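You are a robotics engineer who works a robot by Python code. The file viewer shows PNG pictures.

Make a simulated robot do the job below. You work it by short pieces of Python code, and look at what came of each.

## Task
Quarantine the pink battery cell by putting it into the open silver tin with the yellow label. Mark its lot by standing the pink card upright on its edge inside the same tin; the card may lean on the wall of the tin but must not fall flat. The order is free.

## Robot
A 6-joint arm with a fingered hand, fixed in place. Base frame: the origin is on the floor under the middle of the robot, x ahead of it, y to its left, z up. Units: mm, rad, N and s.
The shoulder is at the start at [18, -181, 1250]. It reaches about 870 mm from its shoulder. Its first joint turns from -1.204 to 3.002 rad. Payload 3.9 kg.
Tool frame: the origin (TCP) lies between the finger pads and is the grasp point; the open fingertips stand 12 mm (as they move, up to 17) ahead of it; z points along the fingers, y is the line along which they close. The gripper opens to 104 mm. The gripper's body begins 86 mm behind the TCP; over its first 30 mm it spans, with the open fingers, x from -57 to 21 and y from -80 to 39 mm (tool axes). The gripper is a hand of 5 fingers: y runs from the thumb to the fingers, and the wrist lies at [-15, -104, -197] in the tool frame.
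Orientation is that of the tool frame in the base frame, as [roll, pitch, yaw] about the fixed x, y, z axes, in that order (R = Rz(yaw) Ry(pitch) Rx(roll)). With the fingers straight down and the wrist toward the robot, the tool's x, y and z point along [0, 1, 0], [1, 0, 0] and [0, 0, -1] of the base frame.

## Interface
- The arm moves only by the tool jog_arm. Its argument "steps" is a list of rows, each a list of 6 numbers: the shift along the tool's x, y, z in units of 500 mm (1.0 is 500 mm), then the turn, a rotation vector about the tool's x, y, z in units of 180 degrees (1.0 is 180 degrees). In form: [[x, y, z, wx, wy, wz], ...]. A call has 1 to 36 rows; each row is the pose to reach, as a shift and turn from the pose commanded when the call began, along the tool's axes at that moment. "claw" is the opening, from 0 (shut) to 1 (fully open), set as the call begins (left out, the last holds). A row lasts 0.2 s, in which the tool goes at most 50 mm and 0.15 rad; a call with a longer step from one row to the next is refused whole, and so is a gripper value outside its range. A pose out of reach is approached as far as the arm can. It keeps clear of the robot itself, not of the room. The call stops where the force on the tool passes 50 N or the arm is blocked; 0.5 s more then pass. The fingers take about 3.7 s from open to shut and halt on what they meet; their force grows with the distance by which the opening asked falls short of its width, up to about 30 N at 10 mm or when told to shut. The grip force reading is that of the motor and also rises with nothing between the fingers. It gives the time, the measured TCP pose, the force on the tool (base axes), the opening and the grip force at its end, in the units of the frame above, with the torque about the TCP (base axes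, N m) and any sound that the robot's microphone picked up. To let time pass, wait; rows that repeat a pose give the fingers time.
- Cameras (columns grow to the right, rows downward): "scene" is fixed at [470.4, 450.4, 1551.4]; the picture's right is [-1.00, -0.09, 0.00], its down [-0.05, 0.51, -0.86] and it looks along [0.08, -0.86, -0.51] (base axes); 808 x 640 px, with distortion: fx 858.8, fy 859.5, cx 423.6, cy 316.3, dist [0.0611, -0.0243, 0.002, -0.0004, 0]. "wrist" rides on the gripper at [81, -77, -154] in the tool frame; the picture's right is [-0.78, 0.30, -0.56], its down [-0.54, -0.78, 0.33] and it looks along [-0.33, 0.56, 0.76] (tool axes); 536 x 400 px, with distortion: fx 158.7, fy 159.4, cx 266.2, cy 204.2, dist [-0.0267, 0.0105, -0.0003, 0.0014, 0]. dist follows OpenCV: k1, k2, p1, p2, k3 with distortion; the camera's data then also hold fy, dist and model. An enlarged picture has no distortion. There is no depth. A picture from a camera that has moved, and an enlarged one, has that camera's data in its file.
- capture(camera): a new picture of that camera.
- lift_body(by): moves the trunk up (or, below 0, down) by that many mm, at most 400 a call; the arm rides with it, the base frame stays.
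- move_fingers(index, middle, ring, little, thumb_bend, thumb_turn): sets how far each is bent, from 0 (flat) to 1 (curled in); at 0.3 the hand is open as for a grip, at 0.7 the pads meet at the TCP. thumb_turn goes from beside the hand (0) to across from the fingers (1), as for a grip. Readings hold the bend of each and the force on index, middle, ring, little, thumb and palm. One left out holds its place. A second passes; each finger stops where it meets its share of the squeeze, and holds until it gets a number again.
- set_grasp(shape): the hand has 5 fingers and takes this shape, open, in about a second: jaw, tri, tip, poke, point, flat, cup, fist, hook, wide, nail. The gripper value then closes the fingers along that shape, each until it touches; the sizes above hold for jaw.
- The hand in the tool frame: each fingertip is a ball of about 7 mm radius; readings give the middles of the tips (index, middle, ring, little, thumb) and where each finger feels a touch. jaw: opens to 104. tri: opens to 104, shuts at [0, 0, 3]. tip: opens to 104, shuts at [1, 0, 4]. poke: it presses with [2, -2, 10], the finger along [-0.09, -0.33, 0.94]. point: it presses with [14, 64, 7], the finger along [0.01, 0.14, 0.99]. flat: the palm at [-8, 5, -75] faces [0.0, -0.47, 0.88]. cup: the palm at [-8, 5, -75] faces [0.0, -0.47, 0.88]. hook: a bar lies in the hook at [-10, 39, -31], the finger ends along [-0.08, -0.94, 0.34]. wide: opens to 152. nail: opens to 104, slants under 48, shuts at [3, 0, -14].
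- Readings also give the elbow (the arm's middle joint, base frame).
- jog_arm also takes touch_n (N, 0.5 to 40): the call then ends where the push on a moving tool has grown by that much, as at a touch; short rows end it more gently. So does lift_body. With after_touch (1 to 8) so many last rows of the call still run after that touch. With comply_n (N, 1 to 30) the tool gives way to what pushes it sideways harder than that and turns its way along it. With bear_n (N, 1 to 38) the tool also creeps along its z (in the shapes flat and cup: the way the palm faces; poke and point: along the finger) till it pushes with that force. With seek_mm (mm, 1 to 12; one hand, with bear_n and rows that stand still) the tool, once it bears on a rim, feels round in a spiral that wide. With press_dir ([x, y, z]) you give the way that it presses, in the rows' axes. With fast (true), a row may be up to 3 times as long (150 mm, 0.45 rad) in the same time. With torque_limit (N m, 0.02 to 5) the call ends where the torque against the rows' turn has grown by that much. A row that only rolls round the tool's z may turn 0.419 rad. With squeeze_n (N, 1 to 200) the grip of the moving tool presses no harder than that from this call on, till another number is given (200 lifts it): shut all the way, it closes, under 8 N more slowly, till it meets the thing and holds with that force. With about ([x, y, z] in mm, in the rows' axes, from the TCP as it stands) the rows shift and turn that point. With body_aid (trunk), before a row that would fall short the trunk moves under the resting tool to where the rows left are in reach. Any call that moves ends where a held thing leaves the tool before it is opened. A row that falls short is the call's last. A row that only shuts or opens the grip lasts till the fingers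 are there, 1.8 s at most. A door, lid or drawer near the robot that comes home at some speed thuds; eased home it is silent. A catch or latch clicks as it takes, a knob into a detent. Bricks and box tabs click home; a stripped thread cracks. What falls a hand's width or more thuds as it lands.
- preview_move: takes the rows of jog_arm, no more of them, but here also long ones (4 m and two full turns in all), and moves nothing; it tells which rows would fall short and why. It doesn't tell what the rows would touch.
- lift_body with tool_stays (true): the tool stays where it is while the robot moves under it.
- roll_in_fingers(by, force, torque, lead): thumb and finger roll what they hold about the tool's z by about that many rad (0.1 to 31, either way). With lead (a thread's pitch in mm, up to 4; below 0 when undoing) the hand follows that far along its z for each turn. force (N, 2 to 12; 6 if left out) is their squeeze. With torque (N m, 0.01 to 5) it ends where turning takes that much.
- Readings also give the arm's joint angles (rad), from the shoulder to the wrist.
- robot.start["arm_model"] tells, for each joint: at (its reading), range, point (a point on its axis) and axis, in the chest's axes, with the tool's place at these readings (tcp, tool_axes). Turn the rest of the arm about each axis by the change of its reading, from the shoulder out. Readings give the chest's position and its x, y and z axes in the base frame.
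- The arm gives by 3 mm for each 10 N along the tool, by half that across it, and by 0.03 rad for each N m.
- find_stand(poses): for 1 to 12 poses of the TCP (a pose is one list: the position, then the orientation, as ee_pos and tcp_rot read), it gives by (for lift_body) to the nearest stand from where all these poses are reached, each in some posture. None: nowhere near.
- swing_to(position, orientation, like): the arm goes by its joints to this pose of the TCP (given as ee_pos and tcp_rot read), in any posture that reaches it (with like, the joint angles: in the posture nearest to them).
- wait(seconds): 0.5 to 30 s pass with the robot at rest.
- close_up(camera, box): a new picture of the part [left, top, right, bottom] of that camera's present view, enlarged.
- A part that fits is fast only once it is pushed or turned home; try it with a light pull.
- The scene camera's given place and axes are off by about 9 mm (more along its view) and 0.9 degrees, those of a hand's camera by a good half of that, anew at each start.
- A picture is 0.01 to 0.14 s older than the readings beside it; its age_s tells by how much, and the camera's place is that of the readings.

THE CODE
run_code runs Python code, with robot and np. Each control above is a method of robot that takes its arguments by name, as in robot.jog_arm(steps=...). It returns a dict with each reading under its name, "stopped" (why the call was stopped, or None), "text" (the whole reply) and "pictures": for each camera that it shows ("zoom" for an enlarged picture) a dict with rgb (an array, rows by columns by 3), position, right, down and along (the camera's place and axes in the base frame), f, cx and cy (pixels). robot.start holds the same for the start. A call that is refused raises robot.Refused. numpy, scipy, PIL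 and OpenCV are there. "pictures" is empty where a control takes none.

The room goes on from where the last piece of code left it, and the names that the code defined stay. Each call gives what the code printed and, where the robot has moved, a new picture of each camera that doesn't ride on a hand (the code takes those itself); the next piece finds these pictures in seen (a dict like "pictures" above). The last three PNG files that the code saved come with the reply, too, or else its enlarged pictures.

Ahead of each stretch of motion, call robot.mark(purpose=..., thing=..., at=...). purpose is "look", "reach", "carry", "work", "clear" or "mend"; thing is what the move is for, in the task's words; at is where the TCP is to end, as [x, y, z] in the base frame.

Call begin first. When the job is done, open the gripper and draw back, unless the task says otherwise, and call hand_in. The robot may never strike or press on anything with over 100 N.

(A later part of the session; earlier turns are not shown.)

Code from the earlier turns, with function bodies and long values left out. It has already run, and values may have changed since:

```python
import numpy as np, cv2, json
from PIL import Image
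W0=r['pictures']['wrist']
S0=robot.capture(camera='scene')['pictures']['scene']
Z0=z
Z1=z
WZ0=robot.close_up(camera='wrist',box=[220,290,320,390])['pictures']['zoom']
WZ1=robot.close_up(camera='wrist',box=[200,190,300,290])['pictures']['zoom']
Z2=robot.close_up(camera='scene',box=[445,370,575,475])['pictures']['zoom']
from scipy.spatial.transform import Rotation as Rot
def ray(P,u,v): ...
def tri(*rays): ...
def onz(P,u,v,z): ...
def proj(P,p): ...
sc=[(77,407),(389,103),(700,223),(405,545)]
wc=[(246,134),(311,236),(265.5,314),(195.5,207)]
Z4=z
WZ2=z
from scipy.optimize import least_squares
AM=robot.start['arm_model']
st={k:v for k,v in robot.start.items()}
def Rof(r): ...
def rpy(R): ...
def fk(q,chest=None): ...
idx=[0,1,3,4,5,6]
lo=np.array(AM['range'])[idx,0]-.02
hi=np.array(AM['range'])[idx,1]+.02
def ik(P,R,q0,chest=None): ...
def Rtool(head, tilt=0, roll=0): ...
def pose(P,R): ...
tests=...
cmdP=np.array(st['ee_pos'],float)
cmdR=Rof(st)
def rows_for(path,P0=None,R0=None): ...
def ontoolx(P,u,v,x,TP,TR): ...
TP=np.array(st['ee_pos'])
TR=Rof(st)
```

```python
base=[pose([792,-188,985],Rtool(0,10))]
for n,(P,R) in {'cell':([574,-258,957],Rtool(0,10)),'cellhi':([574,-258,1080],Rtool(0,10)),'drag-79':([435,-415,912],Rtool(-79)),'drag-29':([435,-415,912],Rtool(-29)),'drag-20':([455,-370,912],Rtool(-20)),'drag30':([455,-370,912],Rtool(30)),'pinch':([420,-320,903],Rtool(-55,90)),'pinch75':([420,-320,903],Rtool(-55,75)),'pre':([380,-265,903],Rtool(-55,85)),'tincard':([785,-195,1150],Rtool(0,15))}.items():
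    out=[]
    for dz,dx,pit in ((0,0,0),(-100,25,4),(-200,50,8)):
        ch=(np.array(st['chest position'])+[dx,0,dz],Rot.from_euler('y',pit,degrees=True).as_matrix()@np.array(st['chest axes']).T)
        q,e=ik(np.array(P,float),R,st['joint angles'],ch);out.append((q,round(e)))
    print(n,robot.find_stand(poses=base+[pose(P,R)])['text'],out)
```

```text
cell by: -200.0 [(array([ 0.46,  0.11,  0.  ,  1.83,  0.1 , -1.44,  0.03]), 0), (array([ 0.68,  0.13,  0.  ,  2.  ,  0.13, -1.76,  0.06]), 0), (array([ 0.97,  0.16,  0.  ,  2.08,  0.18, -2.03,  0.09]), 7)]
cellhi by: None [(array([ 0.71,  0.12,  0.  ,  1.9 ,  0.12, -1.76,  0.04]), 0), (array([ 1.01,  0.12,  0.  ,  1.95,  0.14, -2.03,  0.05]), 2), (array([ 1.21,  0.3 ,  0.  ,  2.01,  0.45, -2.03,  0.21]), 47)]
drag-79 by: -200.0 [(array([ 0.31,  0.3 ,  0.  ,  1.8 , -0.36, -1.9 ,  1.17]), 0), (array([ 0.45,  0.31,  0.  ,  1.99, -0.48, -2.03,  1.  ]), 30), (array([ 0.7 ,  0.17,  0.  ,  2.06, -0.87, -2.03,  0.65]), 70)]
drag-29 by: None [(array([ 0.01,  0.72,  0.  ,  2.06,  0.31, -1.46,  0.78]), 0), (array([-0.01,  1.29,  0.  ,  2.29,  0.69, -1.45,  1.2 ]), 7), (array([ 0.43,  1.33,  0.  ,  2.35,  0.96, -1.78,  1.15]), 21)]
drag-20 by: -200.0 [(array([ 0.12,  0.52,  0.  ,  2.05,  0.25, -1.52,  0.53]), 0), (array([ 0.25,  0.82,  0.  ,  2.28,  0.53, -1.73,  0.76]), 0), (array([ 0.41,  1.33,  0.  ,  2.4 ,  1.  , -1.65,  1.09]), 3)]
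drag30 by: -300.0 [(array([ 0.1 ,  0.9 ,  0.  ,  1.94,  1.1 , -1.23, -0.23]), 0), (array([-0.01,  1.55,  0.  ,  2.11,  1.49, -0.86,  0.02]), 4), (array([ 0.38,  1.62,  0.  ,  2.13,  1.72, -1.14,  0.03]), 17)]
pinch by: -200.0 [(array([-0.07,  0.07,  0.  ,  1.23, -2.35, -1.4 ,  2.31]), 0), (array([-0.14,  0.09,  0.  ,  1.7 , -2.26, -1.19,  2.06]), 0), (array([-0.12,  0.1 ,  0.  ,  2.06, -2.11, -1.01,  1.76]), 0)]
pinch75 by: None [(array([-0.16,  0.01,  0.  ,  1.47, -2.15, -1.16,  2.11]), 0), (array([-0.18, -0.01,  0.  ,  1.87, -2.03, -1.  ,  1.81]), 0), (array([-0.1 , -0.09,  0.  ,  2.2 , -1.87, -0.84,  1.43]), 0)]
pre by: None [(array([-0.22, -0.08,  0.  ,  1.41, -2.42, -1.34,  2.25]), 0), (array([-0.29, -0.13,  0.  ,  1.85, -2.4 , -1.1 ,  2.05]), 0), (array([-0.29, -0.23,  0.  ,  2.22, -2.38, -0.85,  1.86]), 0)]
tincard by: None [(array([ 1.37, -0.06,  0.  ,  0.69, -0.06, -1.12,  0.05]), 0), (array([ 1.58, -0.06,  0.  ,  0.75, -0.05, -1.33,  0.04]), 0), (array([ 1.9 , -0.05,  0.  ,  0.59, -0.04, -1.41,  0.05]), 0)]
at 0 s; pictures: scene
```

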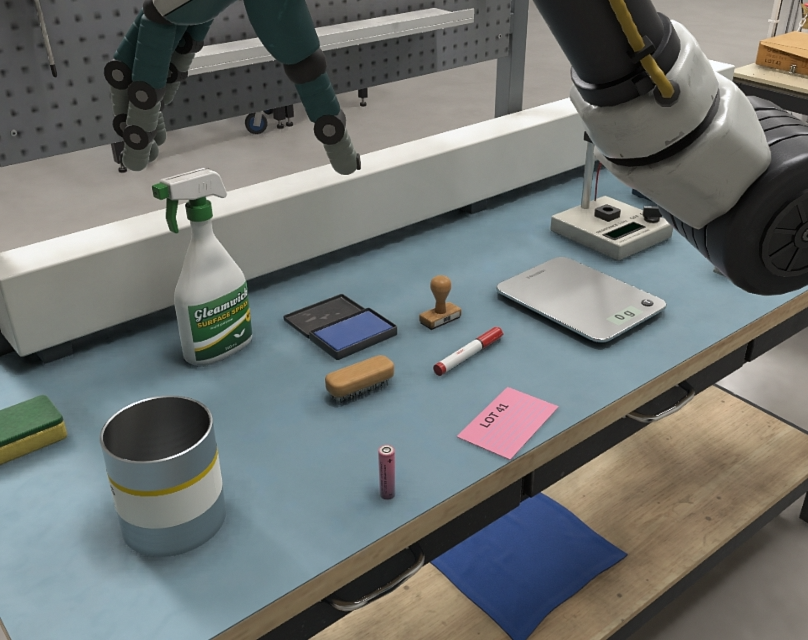

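```python
from scipy.spatial.transform import Slerp, RotationSpline
from scipy.interpolate import CubicSpline, PchipInterpolator
LOG=[]
def upd(r,show=True):
    global st,cmdP,cmdR
    st={**st,**{k:v for k,v in r.items() if k!='pictures'}}
    cmdP=np.array(st['ee_pos'],float);cmdR=Rof(st);LOG.append(st)
    if show: print(r['text'])
    return r
def smooth(way,step=35,ang=0.11,nmin=3,P0=None,R0=None):
    P0=cmdP if P0 is None else P0;R0=cmdR if R0 is None else R0
    Ps=np.array([P0]+[np.array(w[0],float) for w in way]);Rs=Rot.from_matrix([R0]+[w[1] for w in way])
    d=np.maximum(np.linalg.norm(np.diff(Ps,axis=0),axis=1)/step,(Rs[:-1].inv()*Rs[1:]).magnitude()/ang)+1e-6
    t=np.r_[0,np.cumsum(d)];fp=PchipInterpolator(t,Ps);fr=Slerp(t,Rs)
    n=max(nmin,int(np.ceil(t[-1]))+2)
    w=np.ones(n)
    if n>=5: w[0]=w[-1]=.35;w[1]=w[-2]=.75
    s=np.clip(np.cumsum(w)/w.sum()*t[-1],0,t[-1])
    return [(fp(x),fr(x).as_matrix()) for x in s]
def go(way,step=35,ang=0.11,nmin=3,**kw):
    path=smooth(way,step,ang,nmin)
    return upd(robot.jog_arm(steps=rows_for(path),**kw))
def pv(way,step=35,ang=0.11):
    path=smooth(way,step,ang);print(len(path),robot.preview_move(steps=rows_for(path))['text'])
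def zoom(cam,box,name=None,scale=1):
    z=robot.close_up(camera=cam,box=[int(b) for b in box])['pictures']['zoom']
    z['TP']=np.array(st['ee_pos'],float);z['TR']=Rof(st)
    if name:
        im=Image.fromarray(z['rgb']);im.resize((int(im.width*scale),int(im.height*scale)),Image.LANCZOS).save(name)
    return z
def zoomat(cam,p,half,name=None,scale=1):
    P=robot.capture(camera=cam)['pictures'][cam];u,v=proj(P,p);H,W=P['rgb'].shape[:2]
    hv=half*H/W
    u=np.clip(u,half,W-half);v=np.clip(v,hv,H-hv)
    return zoom(cam,[u-half,v-hv,u+half,v+hv],name,scale)
Rc=Rtool(0,10)
above=np.array([570,-256,1020.])
robot.mark(purpose='reach',thing='pink battery cell',at=[574,-256,958])
upd(robot.set_grasp(shape='tri'))
upd(robot.lift_body(by=-70))
pv([(above,Rc)])
pv([(above,Rc),([792,-188,1100],Rc),([792,-188,980],Rc)],step=50)
```

```text
clock: 0.9
ee_pos: [611.3, 6.8, 1385.5]
tcp_rot: [-3.138, -0.003, 1.57]
wrist_force: [0.3, 0.3, -0.1]
torque: [-0.04, -0.02, 0.0]
opening: 102.0
finger_force: 0.0
shape: tri
bend: [0.31, 0.3, 0.92, 0.92, 0.3, 0.97]
finger forces: [0.0, 0.1, 0.1, 0.0, 0.0, 0.0]
fingertips: [[8.7, 57.9, 2.2], [-9.1, 59.4, 4.6], [-24.9, -7.8, -50.0], [-36.1, -9.9, -55.7], [0.0, -59.3, 1.7]]
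joint angles: [1.845, -0.41, 0.0, 0.695, -0.162, -1.89, 0.332]
elbow: [303.9, -50.9, 1354.1]
trunk travel left (down, up): [-354.0, 104.0]
chest position: [-19.4, -0.8, 1250.1]
chest axes: [[0.9995, 0.0, -0.0316], [0.0, 1.0, 0.0008], [0.0316, -0.0008, 0.9995]]
clock: 2.3
ee_pos: [625.0, 6.4, 1295.2]
tcp_rot: [-3.102, -0.005, 1.57]
wrist_force: [1.1, -0.7, 0.0]
torque: [0.0, -0.01, 0.02]
opening: 102.0
finger_force: 0.1
shape: tri
bend: [0.31, 0.3, 0.95, 0.96, 0.3, 0.97]
finger forces: [0.0, 0.0, 0.1, 0.1, 0.1, 0.0]
fingertips: [[8.7, 57.9, 2.2], [-9.1, 59.4, 4.6], [-25.2, -7.2, -54.2], [-36.7, -8.0, -61.5], [0.8, -59.3, 1.9]]
joint angles: [1.861, -0.412, 0.0, 0.714, -0.162, -1.909, 0.33]
elbow: [319.4, -48.6, 1268.5]
trunk travel left (down, up): [-284.0, 174.0]
chest position: [-5.5, -0.9, 1177.4]
chest axes: [[0.9965, 0.0001, -0.0835], [0.0, 1.0, 0.0008], [0.0835, -0.0008, 0.9965]]
the hand was carried 14.0 mm aside
13 would fall short: row 4, 5, 6 (row 4: joint 2, 5 at its end (1 is at the shoulder); short by 23.0 mm and 0.017 rad; another posture of the arm reaches the last pose; with body_aid the robot looks for a place from which the rows are in reach)
fingertips at the last pose, as now bent (base frame): [[627.0, -246.0, 1027.0], [628.0, -264.0, 1026.0], [553.0, -280.0, 1072.0], [551.0, -292.0, 1079.0], [511.0, -256.0, 1007.0]]
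17 would fall short: row 2, 3, 4, 5, 6, 7 (row 2: joint 2, 5 at its end (1 is at the shoulder); short by 42.0 mm and 0.017 rad; another posture of the arm reaches the last pose; with body_aid the robot looks for a place from which the rows are in reach)
fingertips at the last pose, as now bent (base frame): [[849.0, -178.0, 986.0], [850.0, -196.0, 986.0], [775.0, -212.0, 1032.0], [773.0, -224.0, 1039.0], [733.0, -187.0, 967.0]]
at 2 s; pictures: scene
```

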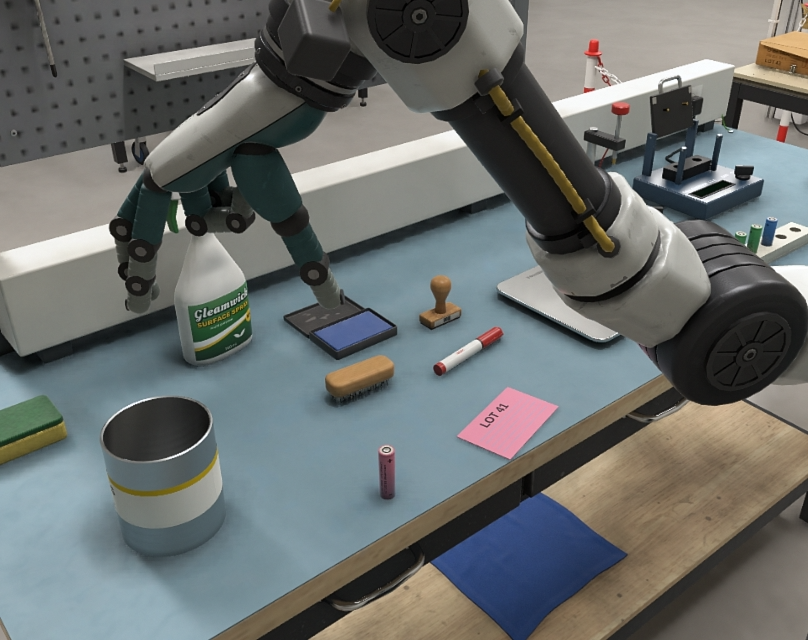

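```python
def fixax(z):
    for k in ('right','down','along'): z[k]=S0[k]
    return z
H1=fixax(zoom('scene',[80,80,380,320],'a.png',1.5));print({k:v for k,v in H1.items() if k!='rgb'})
H2=zoom('wrist',[200,140,400,320],'b.png',2)
zoom('scene',[608,100,808,290],'c.png')
WZ3=zoomat('wrist',[480,-350,903],70)
WZ4=zoomat('wrist',[792,-200,1000],60)
way=[([625,-130,1170],Rtool(0,9)),(above,Rc)]
pv(way)
```

```text
{'position': array([ 470.4,  450.4, 1551.4]), 'right': array([-1.  , -0.09,  0.  ]), 'down': array([-0.05,  0.51, -0.86]), 'along': array([ 0.08, -0.86, -0.51]), 'f': 2303.4, 'cx': 918.6, 'cy': 631.3, 'age_s': 0.02, 'TP': array([ 625. ,    6.4, 1295.2]), 'TR': array([[ 0.  ,  1.  , -0.04],
       [ 1.  , -0.  ,  0.01],
       [ 0.  , -0.04, -1.  ]])}
14 every row is in reach
fingertips at the last pose, as now bent (base frame): [[627.0, -246.0, 1027.0], [628.0, -264.0, 1026.0], [553.0, -280.0, 1072.0], [551.0, -292.0, 1079.0], [511.0, -256.0, 1007.0]]
at 2 s; pictures: scene, a.png, b.png, c.png
```

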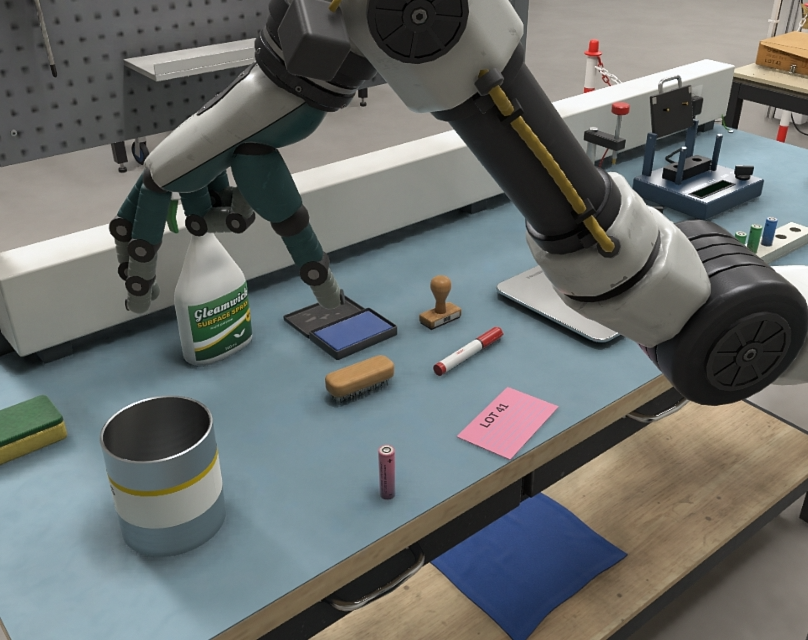

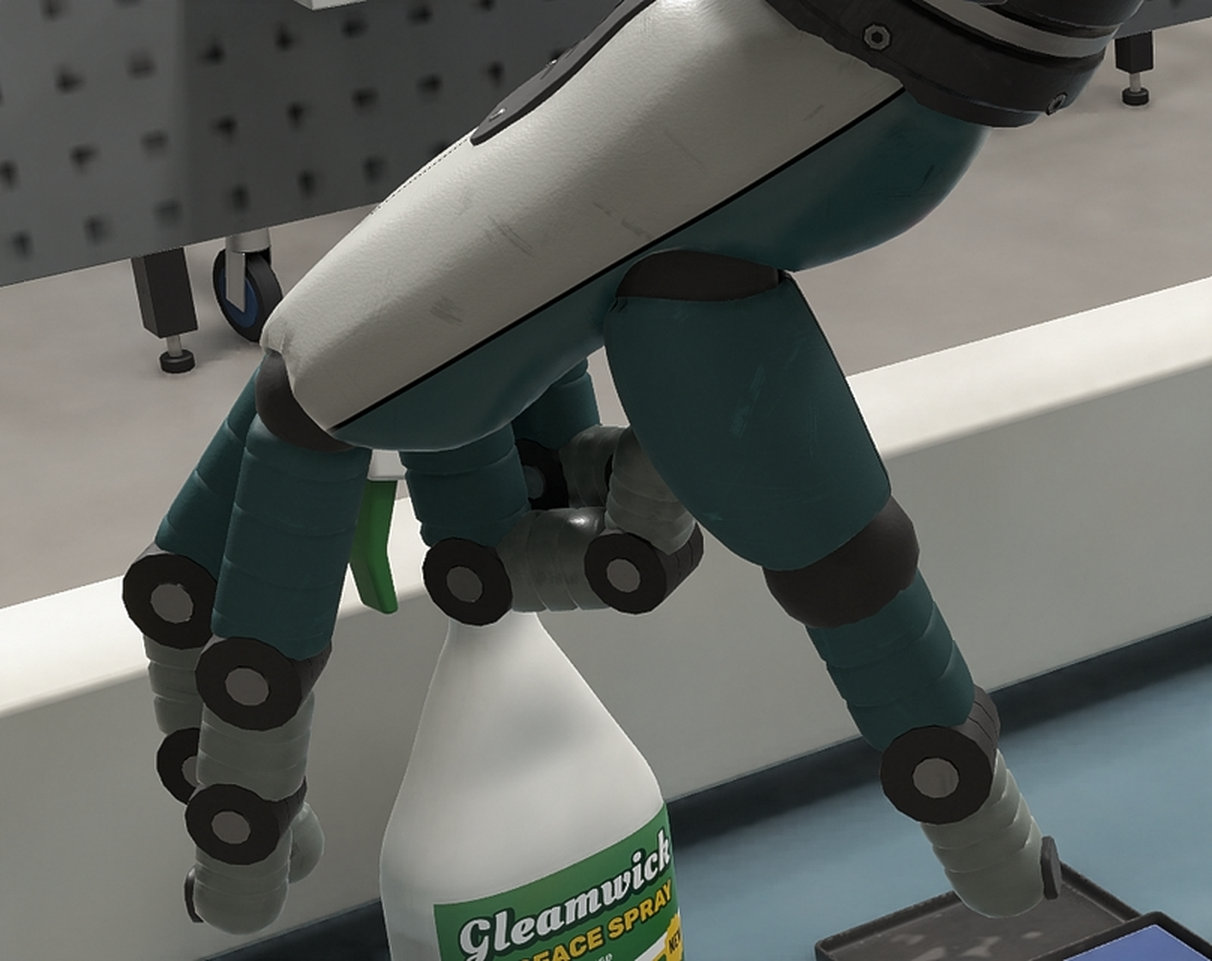

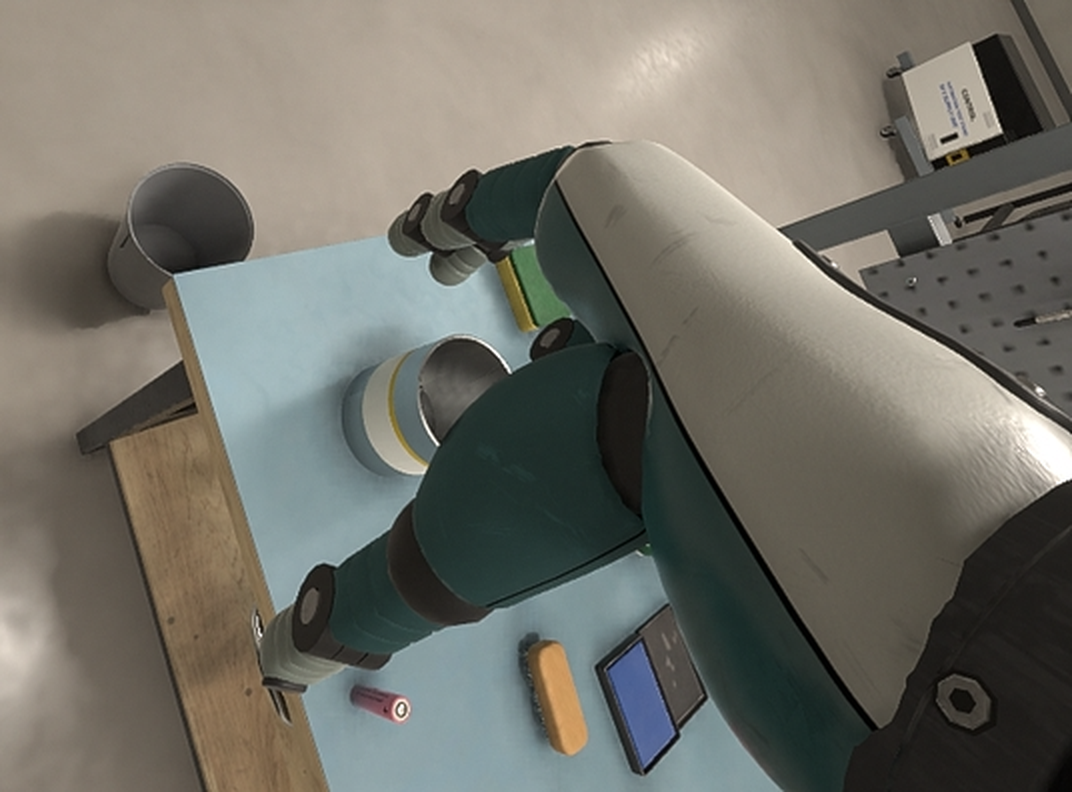

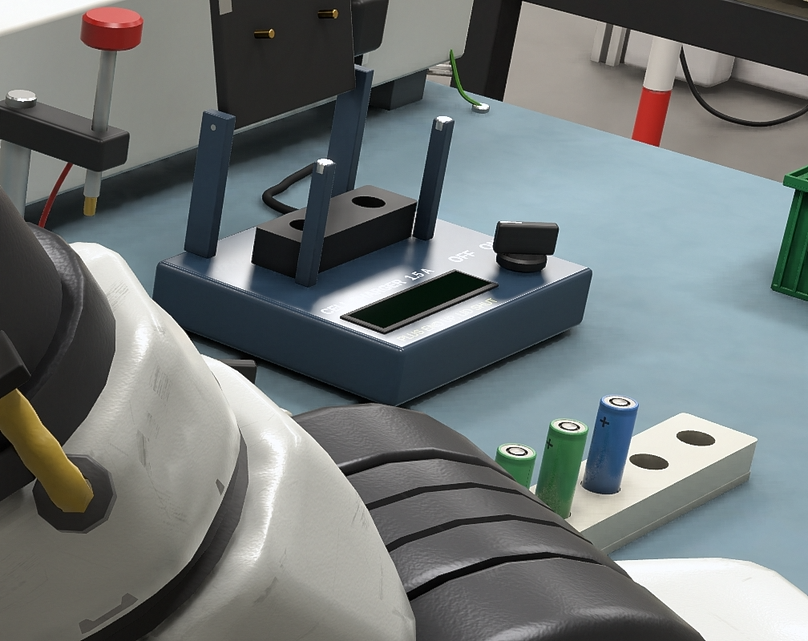

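```python
robot.mark(purpose='reach',thing='pink battery cell',at=[574,-256,958])
go(way,claw=0.42)
A1=fixax(zoomat('scene',[574,-258,1010],130,'a.png',1.5));print({k:v for k,v in A1.items() if k!='rgb'})
B1=zoomat('wrist',[574,-258,980],60,'b.png',2);print({k:v for k,v in B1.items() if k!='rgb'})
W1=robot.capture(camera='wrist')['pictures']['wrist'];Image.fromarray(W1['rgb']).resize((1340,1000),Image.LANCZOS).save('c.png')
```

```text
clock: 6.3
ee_pos: [569.7, -254.8, 1018.0]
tcp_rot: [2.964, 0.0, 1.575]
wrist_force: [-0.3, -0.1, 0.9]
torque: [0.02, -0.01, -0.01]
opening: 43.4
finger_force: 0.0
shape: tri
bend: [0.53, 0.53, 0.95, 0.96, 0.54, 1.0]
finger forces: [0.0, 0.0, 0.1, 0.0, 0.0, 0.0]
fingertips: [[8.8, 29.5, 4.1], [-9.3, 29.4, 3.4], [-25.2, -7.2, -54.2], [-36.0, -7.7, -62.7], [-0.6, -28.7, 3.4]]
joint angles: [0.766, 0.105, 0.0, 1.981, 0.108, -1.84, 0.038]
elbow: [260.3, -217.8, 941.7]
joints allow a turn about the tool's z of: [1.396, -1.222]
trunk travel left (down, up): [-284.0, 174.0]
chest position: [-6.8, -3.0, 1177.9]
chest axes: [[0.9965, 0.0002, -0.0831], [0.0, 1.0, 0.0022], [0.0831, -0.0022, 0.9965]]
{'position': array([ 470.4,  450.4, 1551.4]), 'right': array([-1.  , -0.09,  0.  ]), 'down': array([-0.05,  0.51, -0.86]), 'along': array([ 0.08, -0.86, -0.51]), 'f': 2674.3, 'cx': 523.6, 'cy': 15.0, 'age_s': 0.041, 'TP': array([ 569.7, -254.8, 1018. ]), 'TR': array([[-0.  ,  0.98,  0.18],
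       [ 1.  ,  0.  ,  0.  ],
       [ 0.  ,  0.18, -0.98]])}
{'position': array([ 466.2, -173.5, 1155.2]), 'right': array([ 0.2 , -0.77,  0.6 ]), 'down': array([-0.7 , -0.54, -0.46]), 'along': array([ 0.68, -0.33, -0.65]), 'f': 692.3, 'cx': 331.5, 'cy': 35.8, 'age_s': 0.02, 'TP': array([ 569.7, -254.8, 1018. ]), 'TR': array([[-0.  ,  0.98,  0.18],
       [ 1.  ,  0.  ,  0.  ],
       [ 0.  ,  0.18, -0.98]])}
at 6 s; pictures: scene, a.png, b.png, c.png
```

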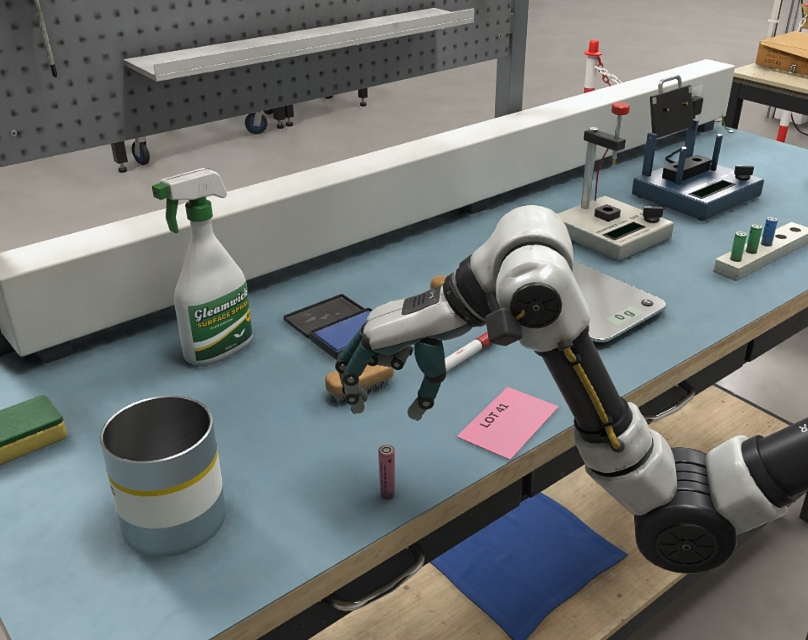

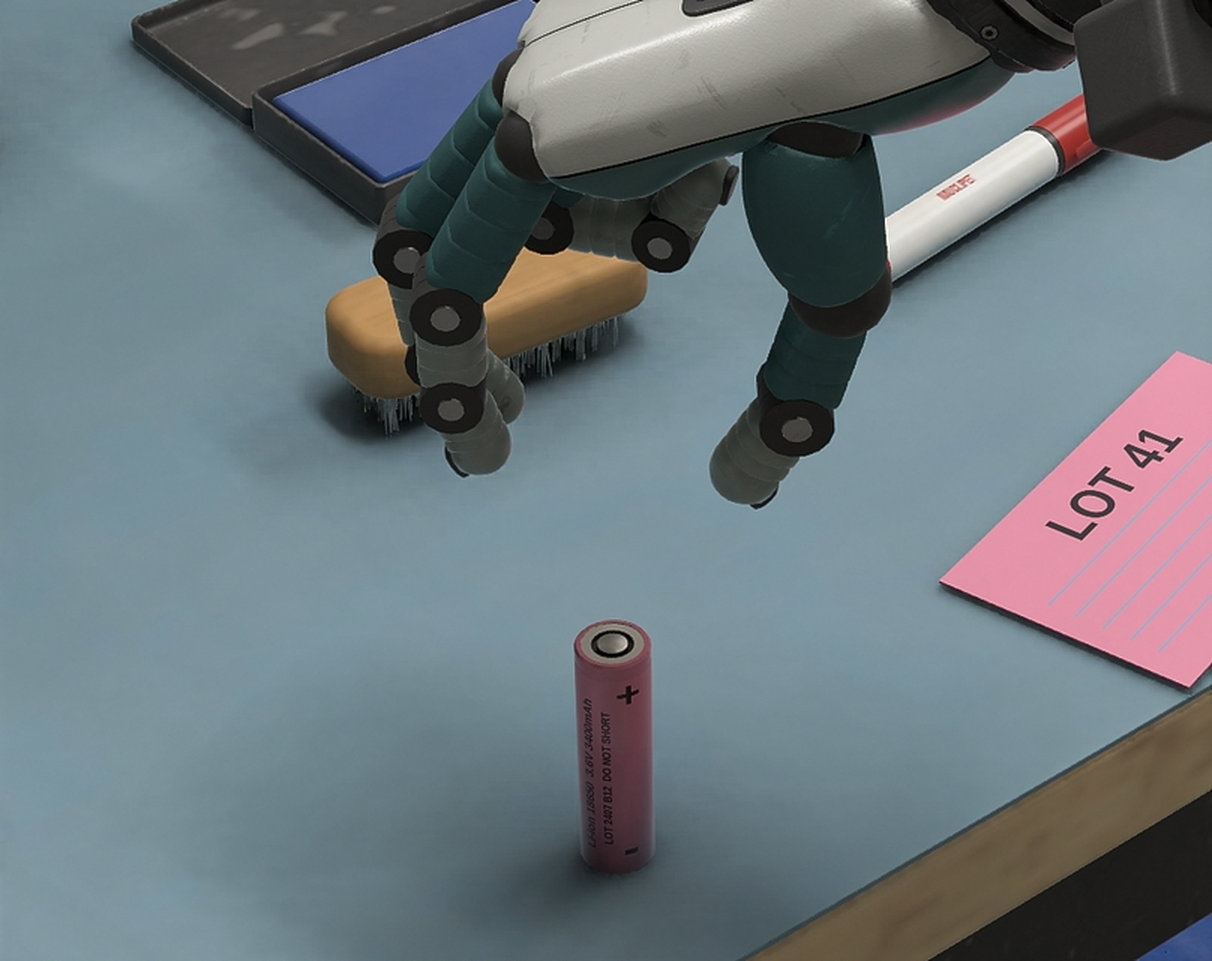

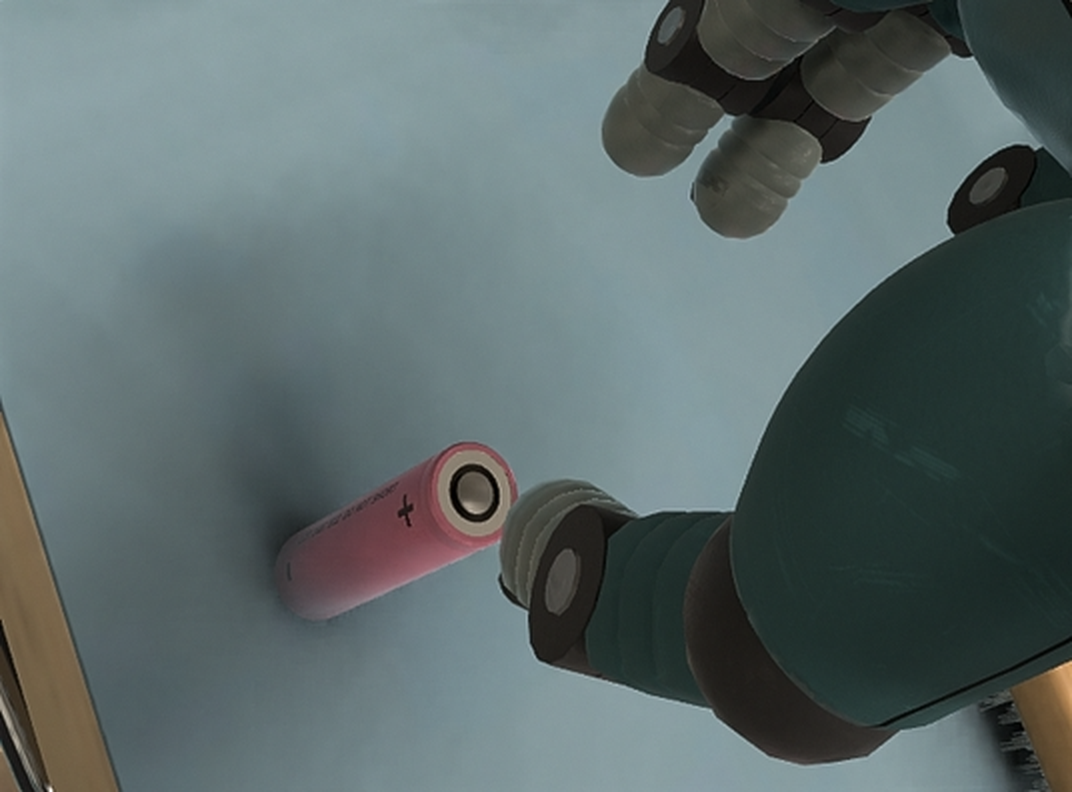

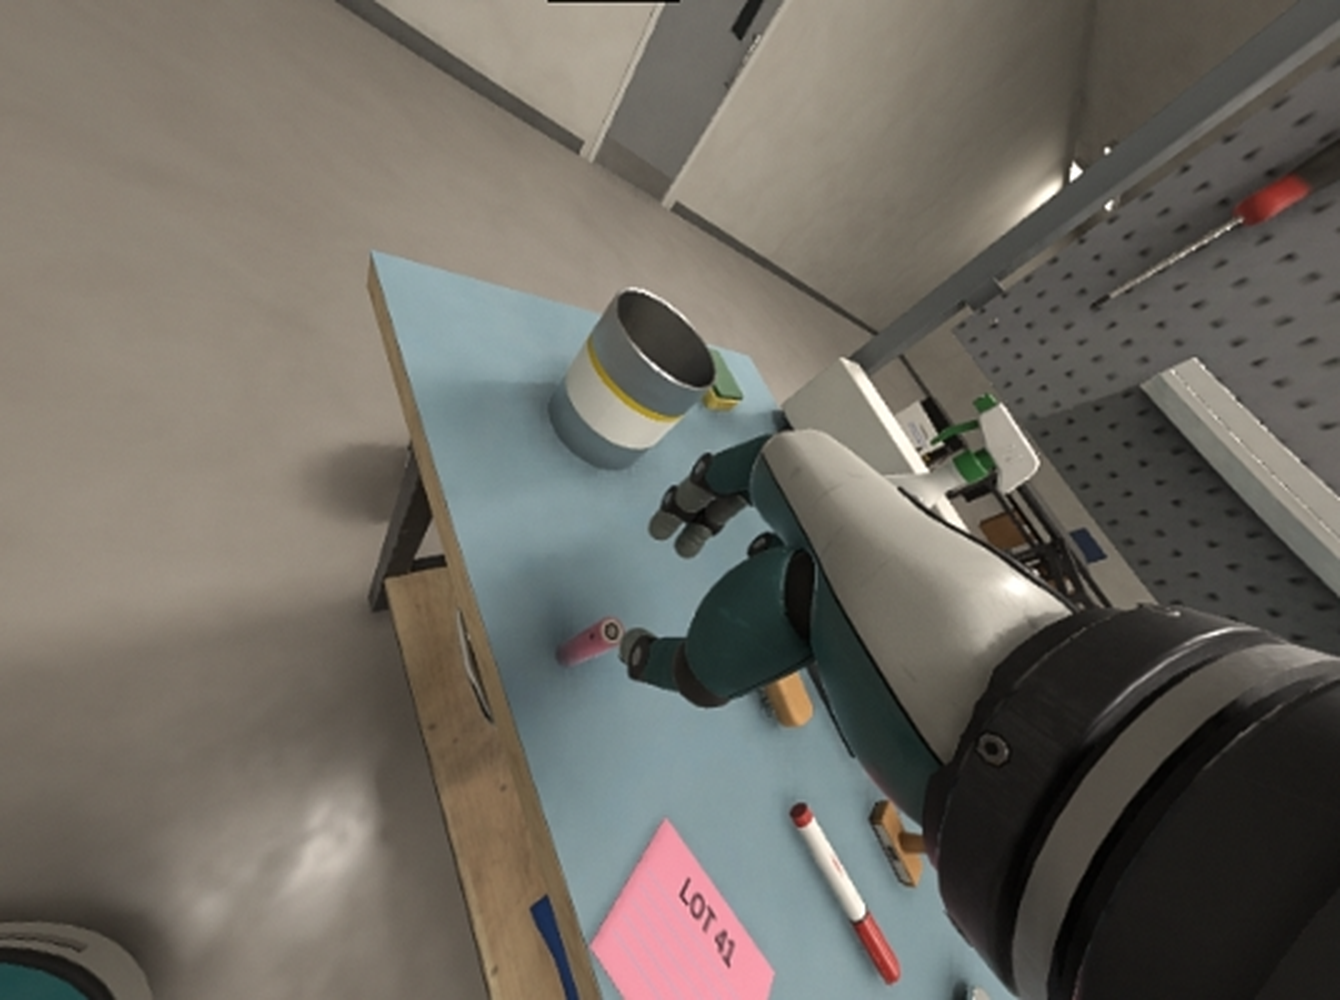

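```python
B2=zoom('wrist',[215,310,345,400],'a.png',2)
B3=zoom('wrist',[140,90,300,200],'b.png',2)
Image.fromarray(WZ3['rgb']).resize((1072,792),Image.LANCZOS).save('c.png')
for z in (B2,B3,WZ3): print(z['rgb'].shape,z['f'],z['cx'],z['cy'])
```

```text
(396, 536, 3) 643.1 212.5 -419.8
(396, 536, 3) 522.4 424.0 395.1
(396, 536, 3) 584.6 247.7 -302.0
at 6 s; pictures: a.png, b.png, c.png
```

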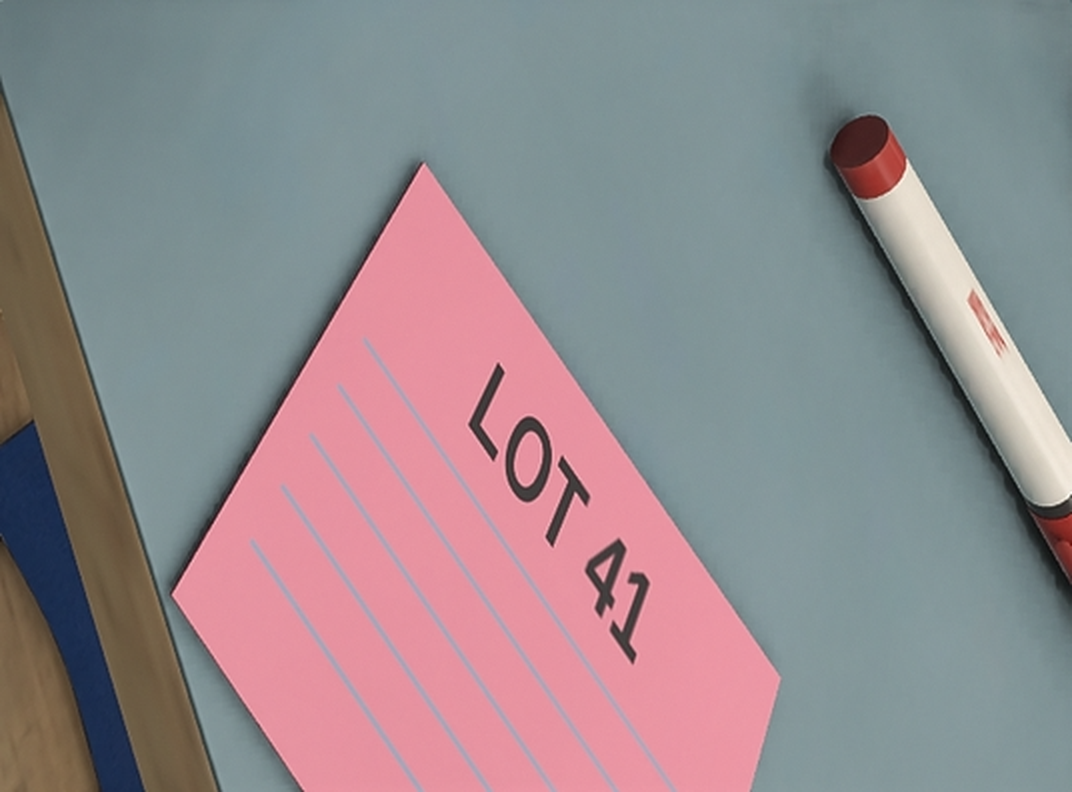

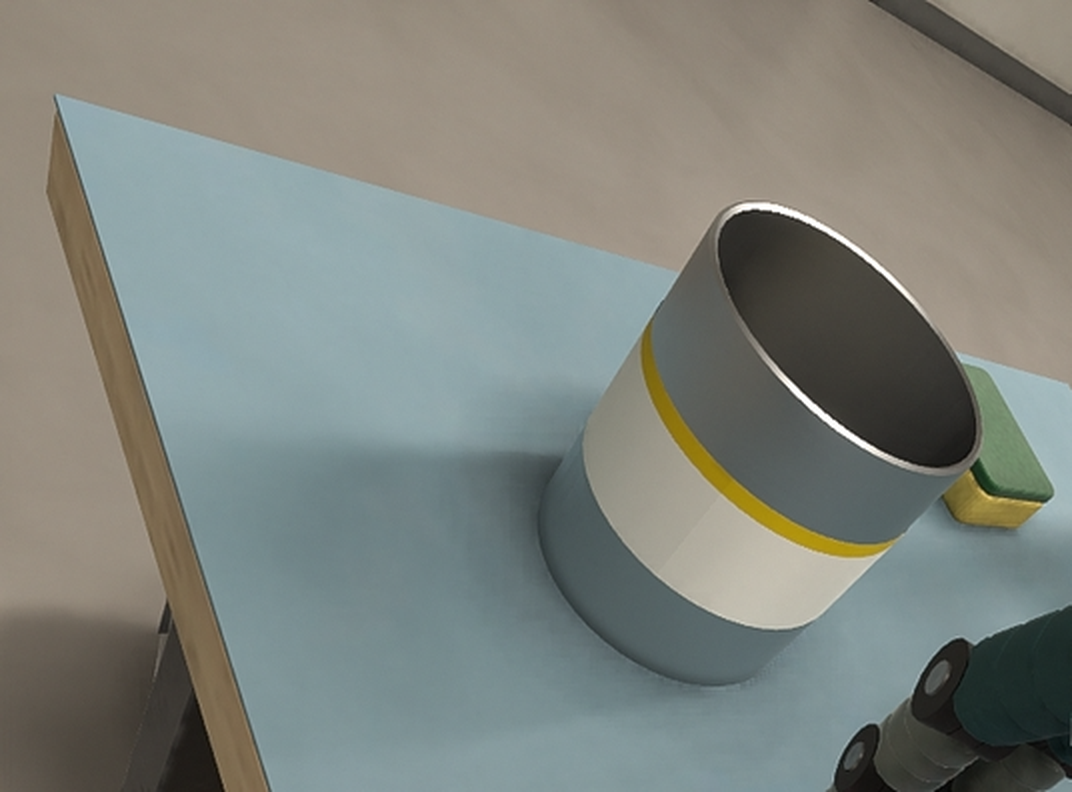

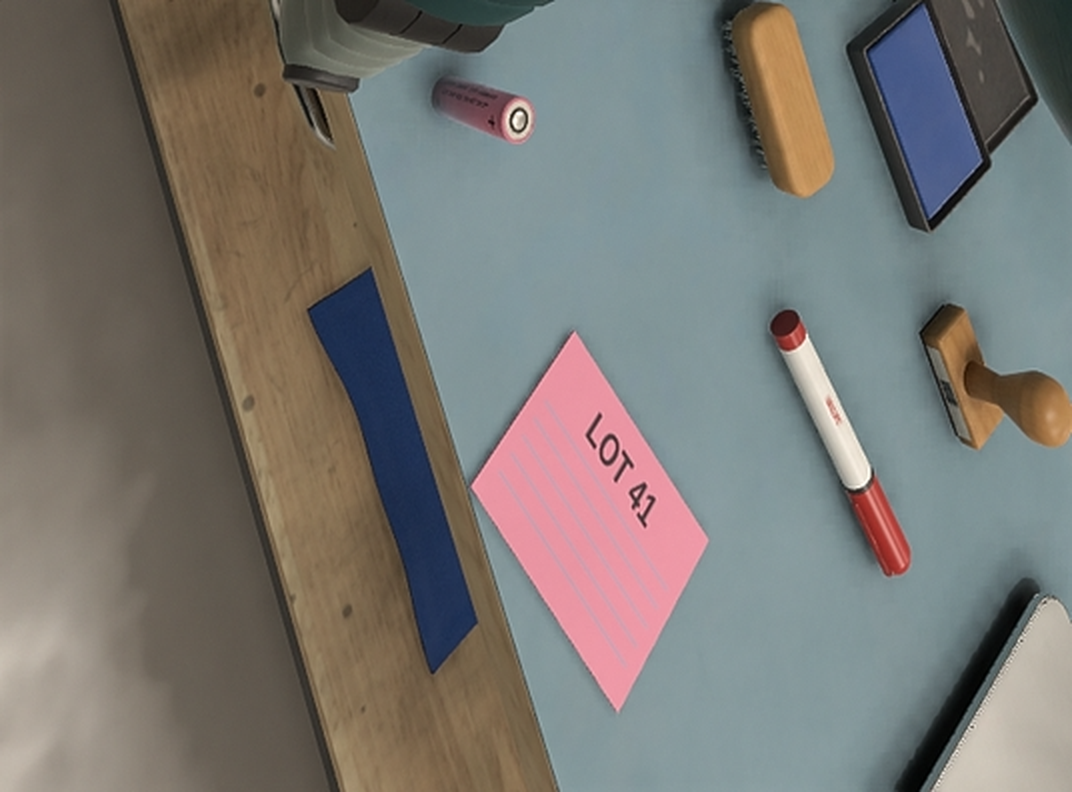

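```python
s0=robot.start;T0=(np.array(s0['ee_pos']),Rof(s0))
for z in (WZ0,WZ1,WZ2,Z4): z['TP'],z['TR']=T0
def ortho(M):
    u,_,v=np.linalg.svd(M);return u@v
WC_p=T0[1].T@(W0['position']-T0[0]);WC_R=T0[1].T@ortho(np.c_[W0['right'],W0['down'],W0['along']])
SC_p=S0['position'];SC_R=ortho(np.c_[S0['right'],S0['down'],S0['along']])
def is_scene(P): return np.linalg.norm(P['position']-SC_p)<1
def cam(P,x,dp=None):
    if is_scene(P): p=SC_p+x[:3];R=SC_R@Rot.from_rotvec(x[3:6]).as_matrix()
    else:
        R0=ortho(np.c_[P['right'],P['down'],P['along']])
        p=P['position']+R0@x[6:9];R=R0@Rot.from_rotvec(x[9:12]).as_matrix()
    Q=dict(P);Q['position']=p;Q['right'],Q['down'],Q['along']=R.T
    return Q
OBS=[]
def ob(n,P,u,v,s=1): OBS.append((n,P,(u+.5)/s-.5,(v+.5)/s-.5))
for i,(s,w) in enumerate(zip(sc,wc)): ob('c%d'%i,Z2,*s);ob('c%d'%i,WZ0,*w)
for i,w in enumerate([(575,330),(709,540),(619,713),(471,487)]): ob('c%d'%i,WZ3,*w,2)
for i,w in ((0,(424,162)),(1,(781,679)),(3,(172,595))): ob('c%d'%i,B2,*w,2)
ob('cell',Z0,89,321);ob('cell',A1,612,643,1.5);ob('cell',WZ0,216,32.5);ob('cell',WZ3,518,120,2);ob('cell',B1,474,493,2)
ob('mk',Z0,262,53);ob('mk',WZ0,349,133);ob('mk',WZ3,785,323,2);ob('mk',B2,860,141,2)
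ob('corner',WZ1,112,81);ob('corner',B3,55,94,2);ob('corner',H2,172,274,2);ob('corner',WZ2,142,309,2)
TIPS=[]
def tip(P,t,u,v,s=1): TIPS.append((P['TP']+P['TR']@np.array(t),P,(u+.5)/s-.5,(v+.5)/s-.5))
f0=s0['fingertips'];f1=LOG[1]['fingertips'];f2=st['fingertips']
tip(Z4,f0[0],148,481);tip(Z4,f0[4],711,485)
tip(H1,f1[0],241,888,1.5);tip(H1,f1[4],997,868,1.5)
tip(A1,f2[0],481,445,1.5);tip(A1,f2[1],495,398,1.5);tip(A1,f2[4],742,473,1.5)
tip(B1,f2[0],648,130,2);tip(B1,f2[1],738,193,2);tip(H2,f1[0],411,234,2);tip(H2,f1[1],451,264,2)
RIM=[(Z1,*p) for p in [(168,200),(543,135),(400,54),(310,281),(200,128),(500,215),(220,262),(500,78),(280,77),(410,264)]]+[(B3,p[0]/2,p[1]/2) for p in [(752,201),(713,243),(984,432),(935,476),(860,248),(945,340),(760,358),(845,439)]]
def bundle():
    global X,PT,TIN
    names=sorted({o[0] for o in OBS})
    p0=np.concatenate([tri(*[ray(o[1],o[2],o[3]) for o in OBS if o[0]==n])[0] for n in names])
    def res(v):
        x=v[:12];tn=v[12:16];pts=dict(zip(names,v[16:].reshape(-1,3)));r=[]
        cache={}
        def cm(P):
            if id(P) not in cache: cache[id(P)]=cam(P,x)
            return cache[id(P)]
        for n,P,u,w in OBS:
            o,d=ray(cm(P),u,w);D=np.linalg.norm(pts[n]-o)
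            r+=list(np.cross(pts[n]-o,d)/(0.4 if is_scene(P) else 0.5+0.002*D))
        for p,P,u,w in TIPS:
            o,d=ray(cm(P),u,w);r+=list(np.cross(p-o,d)/(1.0 if is_scene(P) else 0.6))
        for P,u,w in RIM:
            p=onz(cm(P),u,w,tn[2]);r.append((np.linalg.norm(p[:2]-tn[:2])-tn[3])/1.5)
        zc=np.array([pts['c%d'%i][2] for i in range(4)]+[pts['corner'][2]+1.2]);r+=list((zc-zc.mean())/0.3)
        r+=list(x[:3]/6)+list(x[3:6]/0.009)+list(x[6:9]/3)+list(x[9:]/0.005)
        return np.array(r)
    s=least_squares(res,np.r_[np.zeros(12),792,-200,1024,53,p0],x_scale='jac')
    X=s.x[:12];TIN=s.x[12:16];PT=dict(zip(names,s.x[16:].reshape(-1,3)))
    print('rms',np.sqrt((s.fun**2).mean()),'max',abs(s.fun).max());print(X[:3],np.degrees(X[3:6]),X[6:9],np.degrees(X[9:]));print('tin',TIN)
    for n in names: print(n,PT[n])
bundle()
C=np.array([PT['c%d'%i] for i in range(4)]);print([np.linalg.norm(C[i]-C[(i+1)%4]) for i in range(4)])
for p,P,u,w in TIPS:
    o,d=ray(cam(P,X),u,w);print(is_scene(P),(o+d*((p-o)@d))-p)
print(tri(ray(cam(A1,X),612/1.5,643/1.5),ray(cam(B1,X),237,246.3)))
Q=cam(A1,X)
for n,(u,v,x) in dict(idip=(451,409,17),ipip=(446,318,19),imcp=(530,145,11),mpip=(405,259,-1),tIP=(796,429,9),tmcp=(840,292,0),tbase=(815,140,0),rpip=(545,229,-22),rdip=(659,247,-19)).items():
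    print(n,ontoolx(Q,u/1.5,v/1.5,x,A1['TP'],A1['TR']))
```

```text
rms 0.43138686627080325 max 1.406722678706037
[-5.    4.83  3.76] [-0.45 -0.23 -0.1 ] [ 3.95 -0.95  3.29] [-0.38 -0.21  0.24]
tin [ 801.64 -214.05 1004.22   55.04]
c0 [ 503.58 -380.06  880.33]
c1 [ 441.84 -491.15  880.34]
c2 [ 375.78 -453.77  880.33]
c3 [ 437.23 -343.49  880.36]
cell [ 575.15 -271.23  944.22]
corner [815.56  34.21 879.14]
mk [ 537.5  -512.33  886.94]
[np.float64(127.0997187890387), np.float64(75.89351225451522), np.float64(126.24199975900564), np.float64(75.76350585489888)]
True [0.25 0.02 0.24]
True [ 0.54  0.14 -0.1 ]
True [-0.71 -0.1  -0.41]
True [ 0.12  0.03 -0.  ]
True [-0.16 -0.28  0.33]
True [-0.37  0.22 -0.39]
True [ 0.3   0.45 -0.54]
False [-0.32 -0.76  0.08]
False [-0.66  0.05 -0.65]
False [0.51 0.43 0.21]
False [0.57 0.19 0.34]
(array([ 574.92, -271.17,  944.18]), [0.2363526790703058, 0.23635267907025953])
idip [ 17.    36.67 -10.91]
ipip [ 19.    40.82 -36.1 ]
imcp [ 11.    29.88 -78.45]
mpip [ -1.    53.02 -34.77]
tIP [  9.   -37.72 -17.76]
tmcp [  0.   -40.9  -49.43]
tbase [  0.   -28.62 -86.49]
rpip [-22.    25.05 -35.15]
rdip [-19.    -0.58 -38.49]
at 6 s; pictures: none, as the robot has not moved
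```

```python
ZT=879.2
g=np.array([572.7,-271,938.])
for tl in (8,10,12):
    print(tl,robot.preview_move(steps=rows_for([([700,-240,1090],Rtool(0,tl)),([805,-208,1090],Rtool(0,tl)),([805,-208,970],Rtool(0,tl))]))['text'][:200])
robot.mark(purpose='reach',thing='pink battery cell',at=g.tolist())
go([(g+[0,0,32],Rc),(g,Rc)],step=18)
A2=fixax(zoomat('scene',g+[0,0,15],80,'a.png',1))
B4=zoomat('wrist',g,45,'b.png',2)
```

```text
8 would fall short: row 2, 3 (row 2: the arm is stretched; short by 13.0 mm and 0.0 rad; the last pose is in reach with the trunk moved by -50.0 mm; with body_aid the robot looks for a place from which 
10 would fall short: row 2 (row 2: the arm is stretched; short by 5.0 mm and 0.0 rad; another posture of the arm reaches the last pose; with body_aid the robot looks for a place from which the rows are i
12 every row is in reach
fingertips at the last pose, as now bent (base frame): [[834.0, -200.0, 973.0], [834.0, -218.0, 973.0], [787.0, -234.0, 1023.0], [784.0, -245.0, 1030.0], [777.0, -209.0, 962.0]]
clock: 8.1
ee_pos: [571.9, -272.2, 938.4]
tcp_rot: [2.967, 0.001, 1.569]
wrist_force: [-0.8, 0.0, 0.2]
torque: [0.01, 0.02, -0.02]
opening: 43.4
finger_force: 0.0
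shape: tri
bend: [0.53, 0.53, 0.95, 0.96, 0.54, 1.0]
finger forces: [0.1, 0.1, 0.0, 0.1, 0.0, 0.0]
fingertips: [[8.8, 29.5, 4.1], [-9.3, 29.4, 3.4], [-25.2, -7.2, -54.2], [-36.0, -7.7, -62.7], [-0.6, -28.7, 3.4]]
joint angles: [0.579, 0.166, 0.0, 1.948, 0.154, -1.621, 0.063]
elbow: [212.1, -237.2, 904.6]
joints allow a turn about the tool's z of: [1.745, -1.396]
trunk travel left (down, up): [-284.0, 174.0]
chest position: [-7.0, -3.3, 1177.9]
chest axes: [[0.9966, 0.0002, -0.083], [0.0, 1.0, 0.0024], [0.083, -0.0024, 0.9966]]
at 8 s; pictures: scene, a.png, b.png
```

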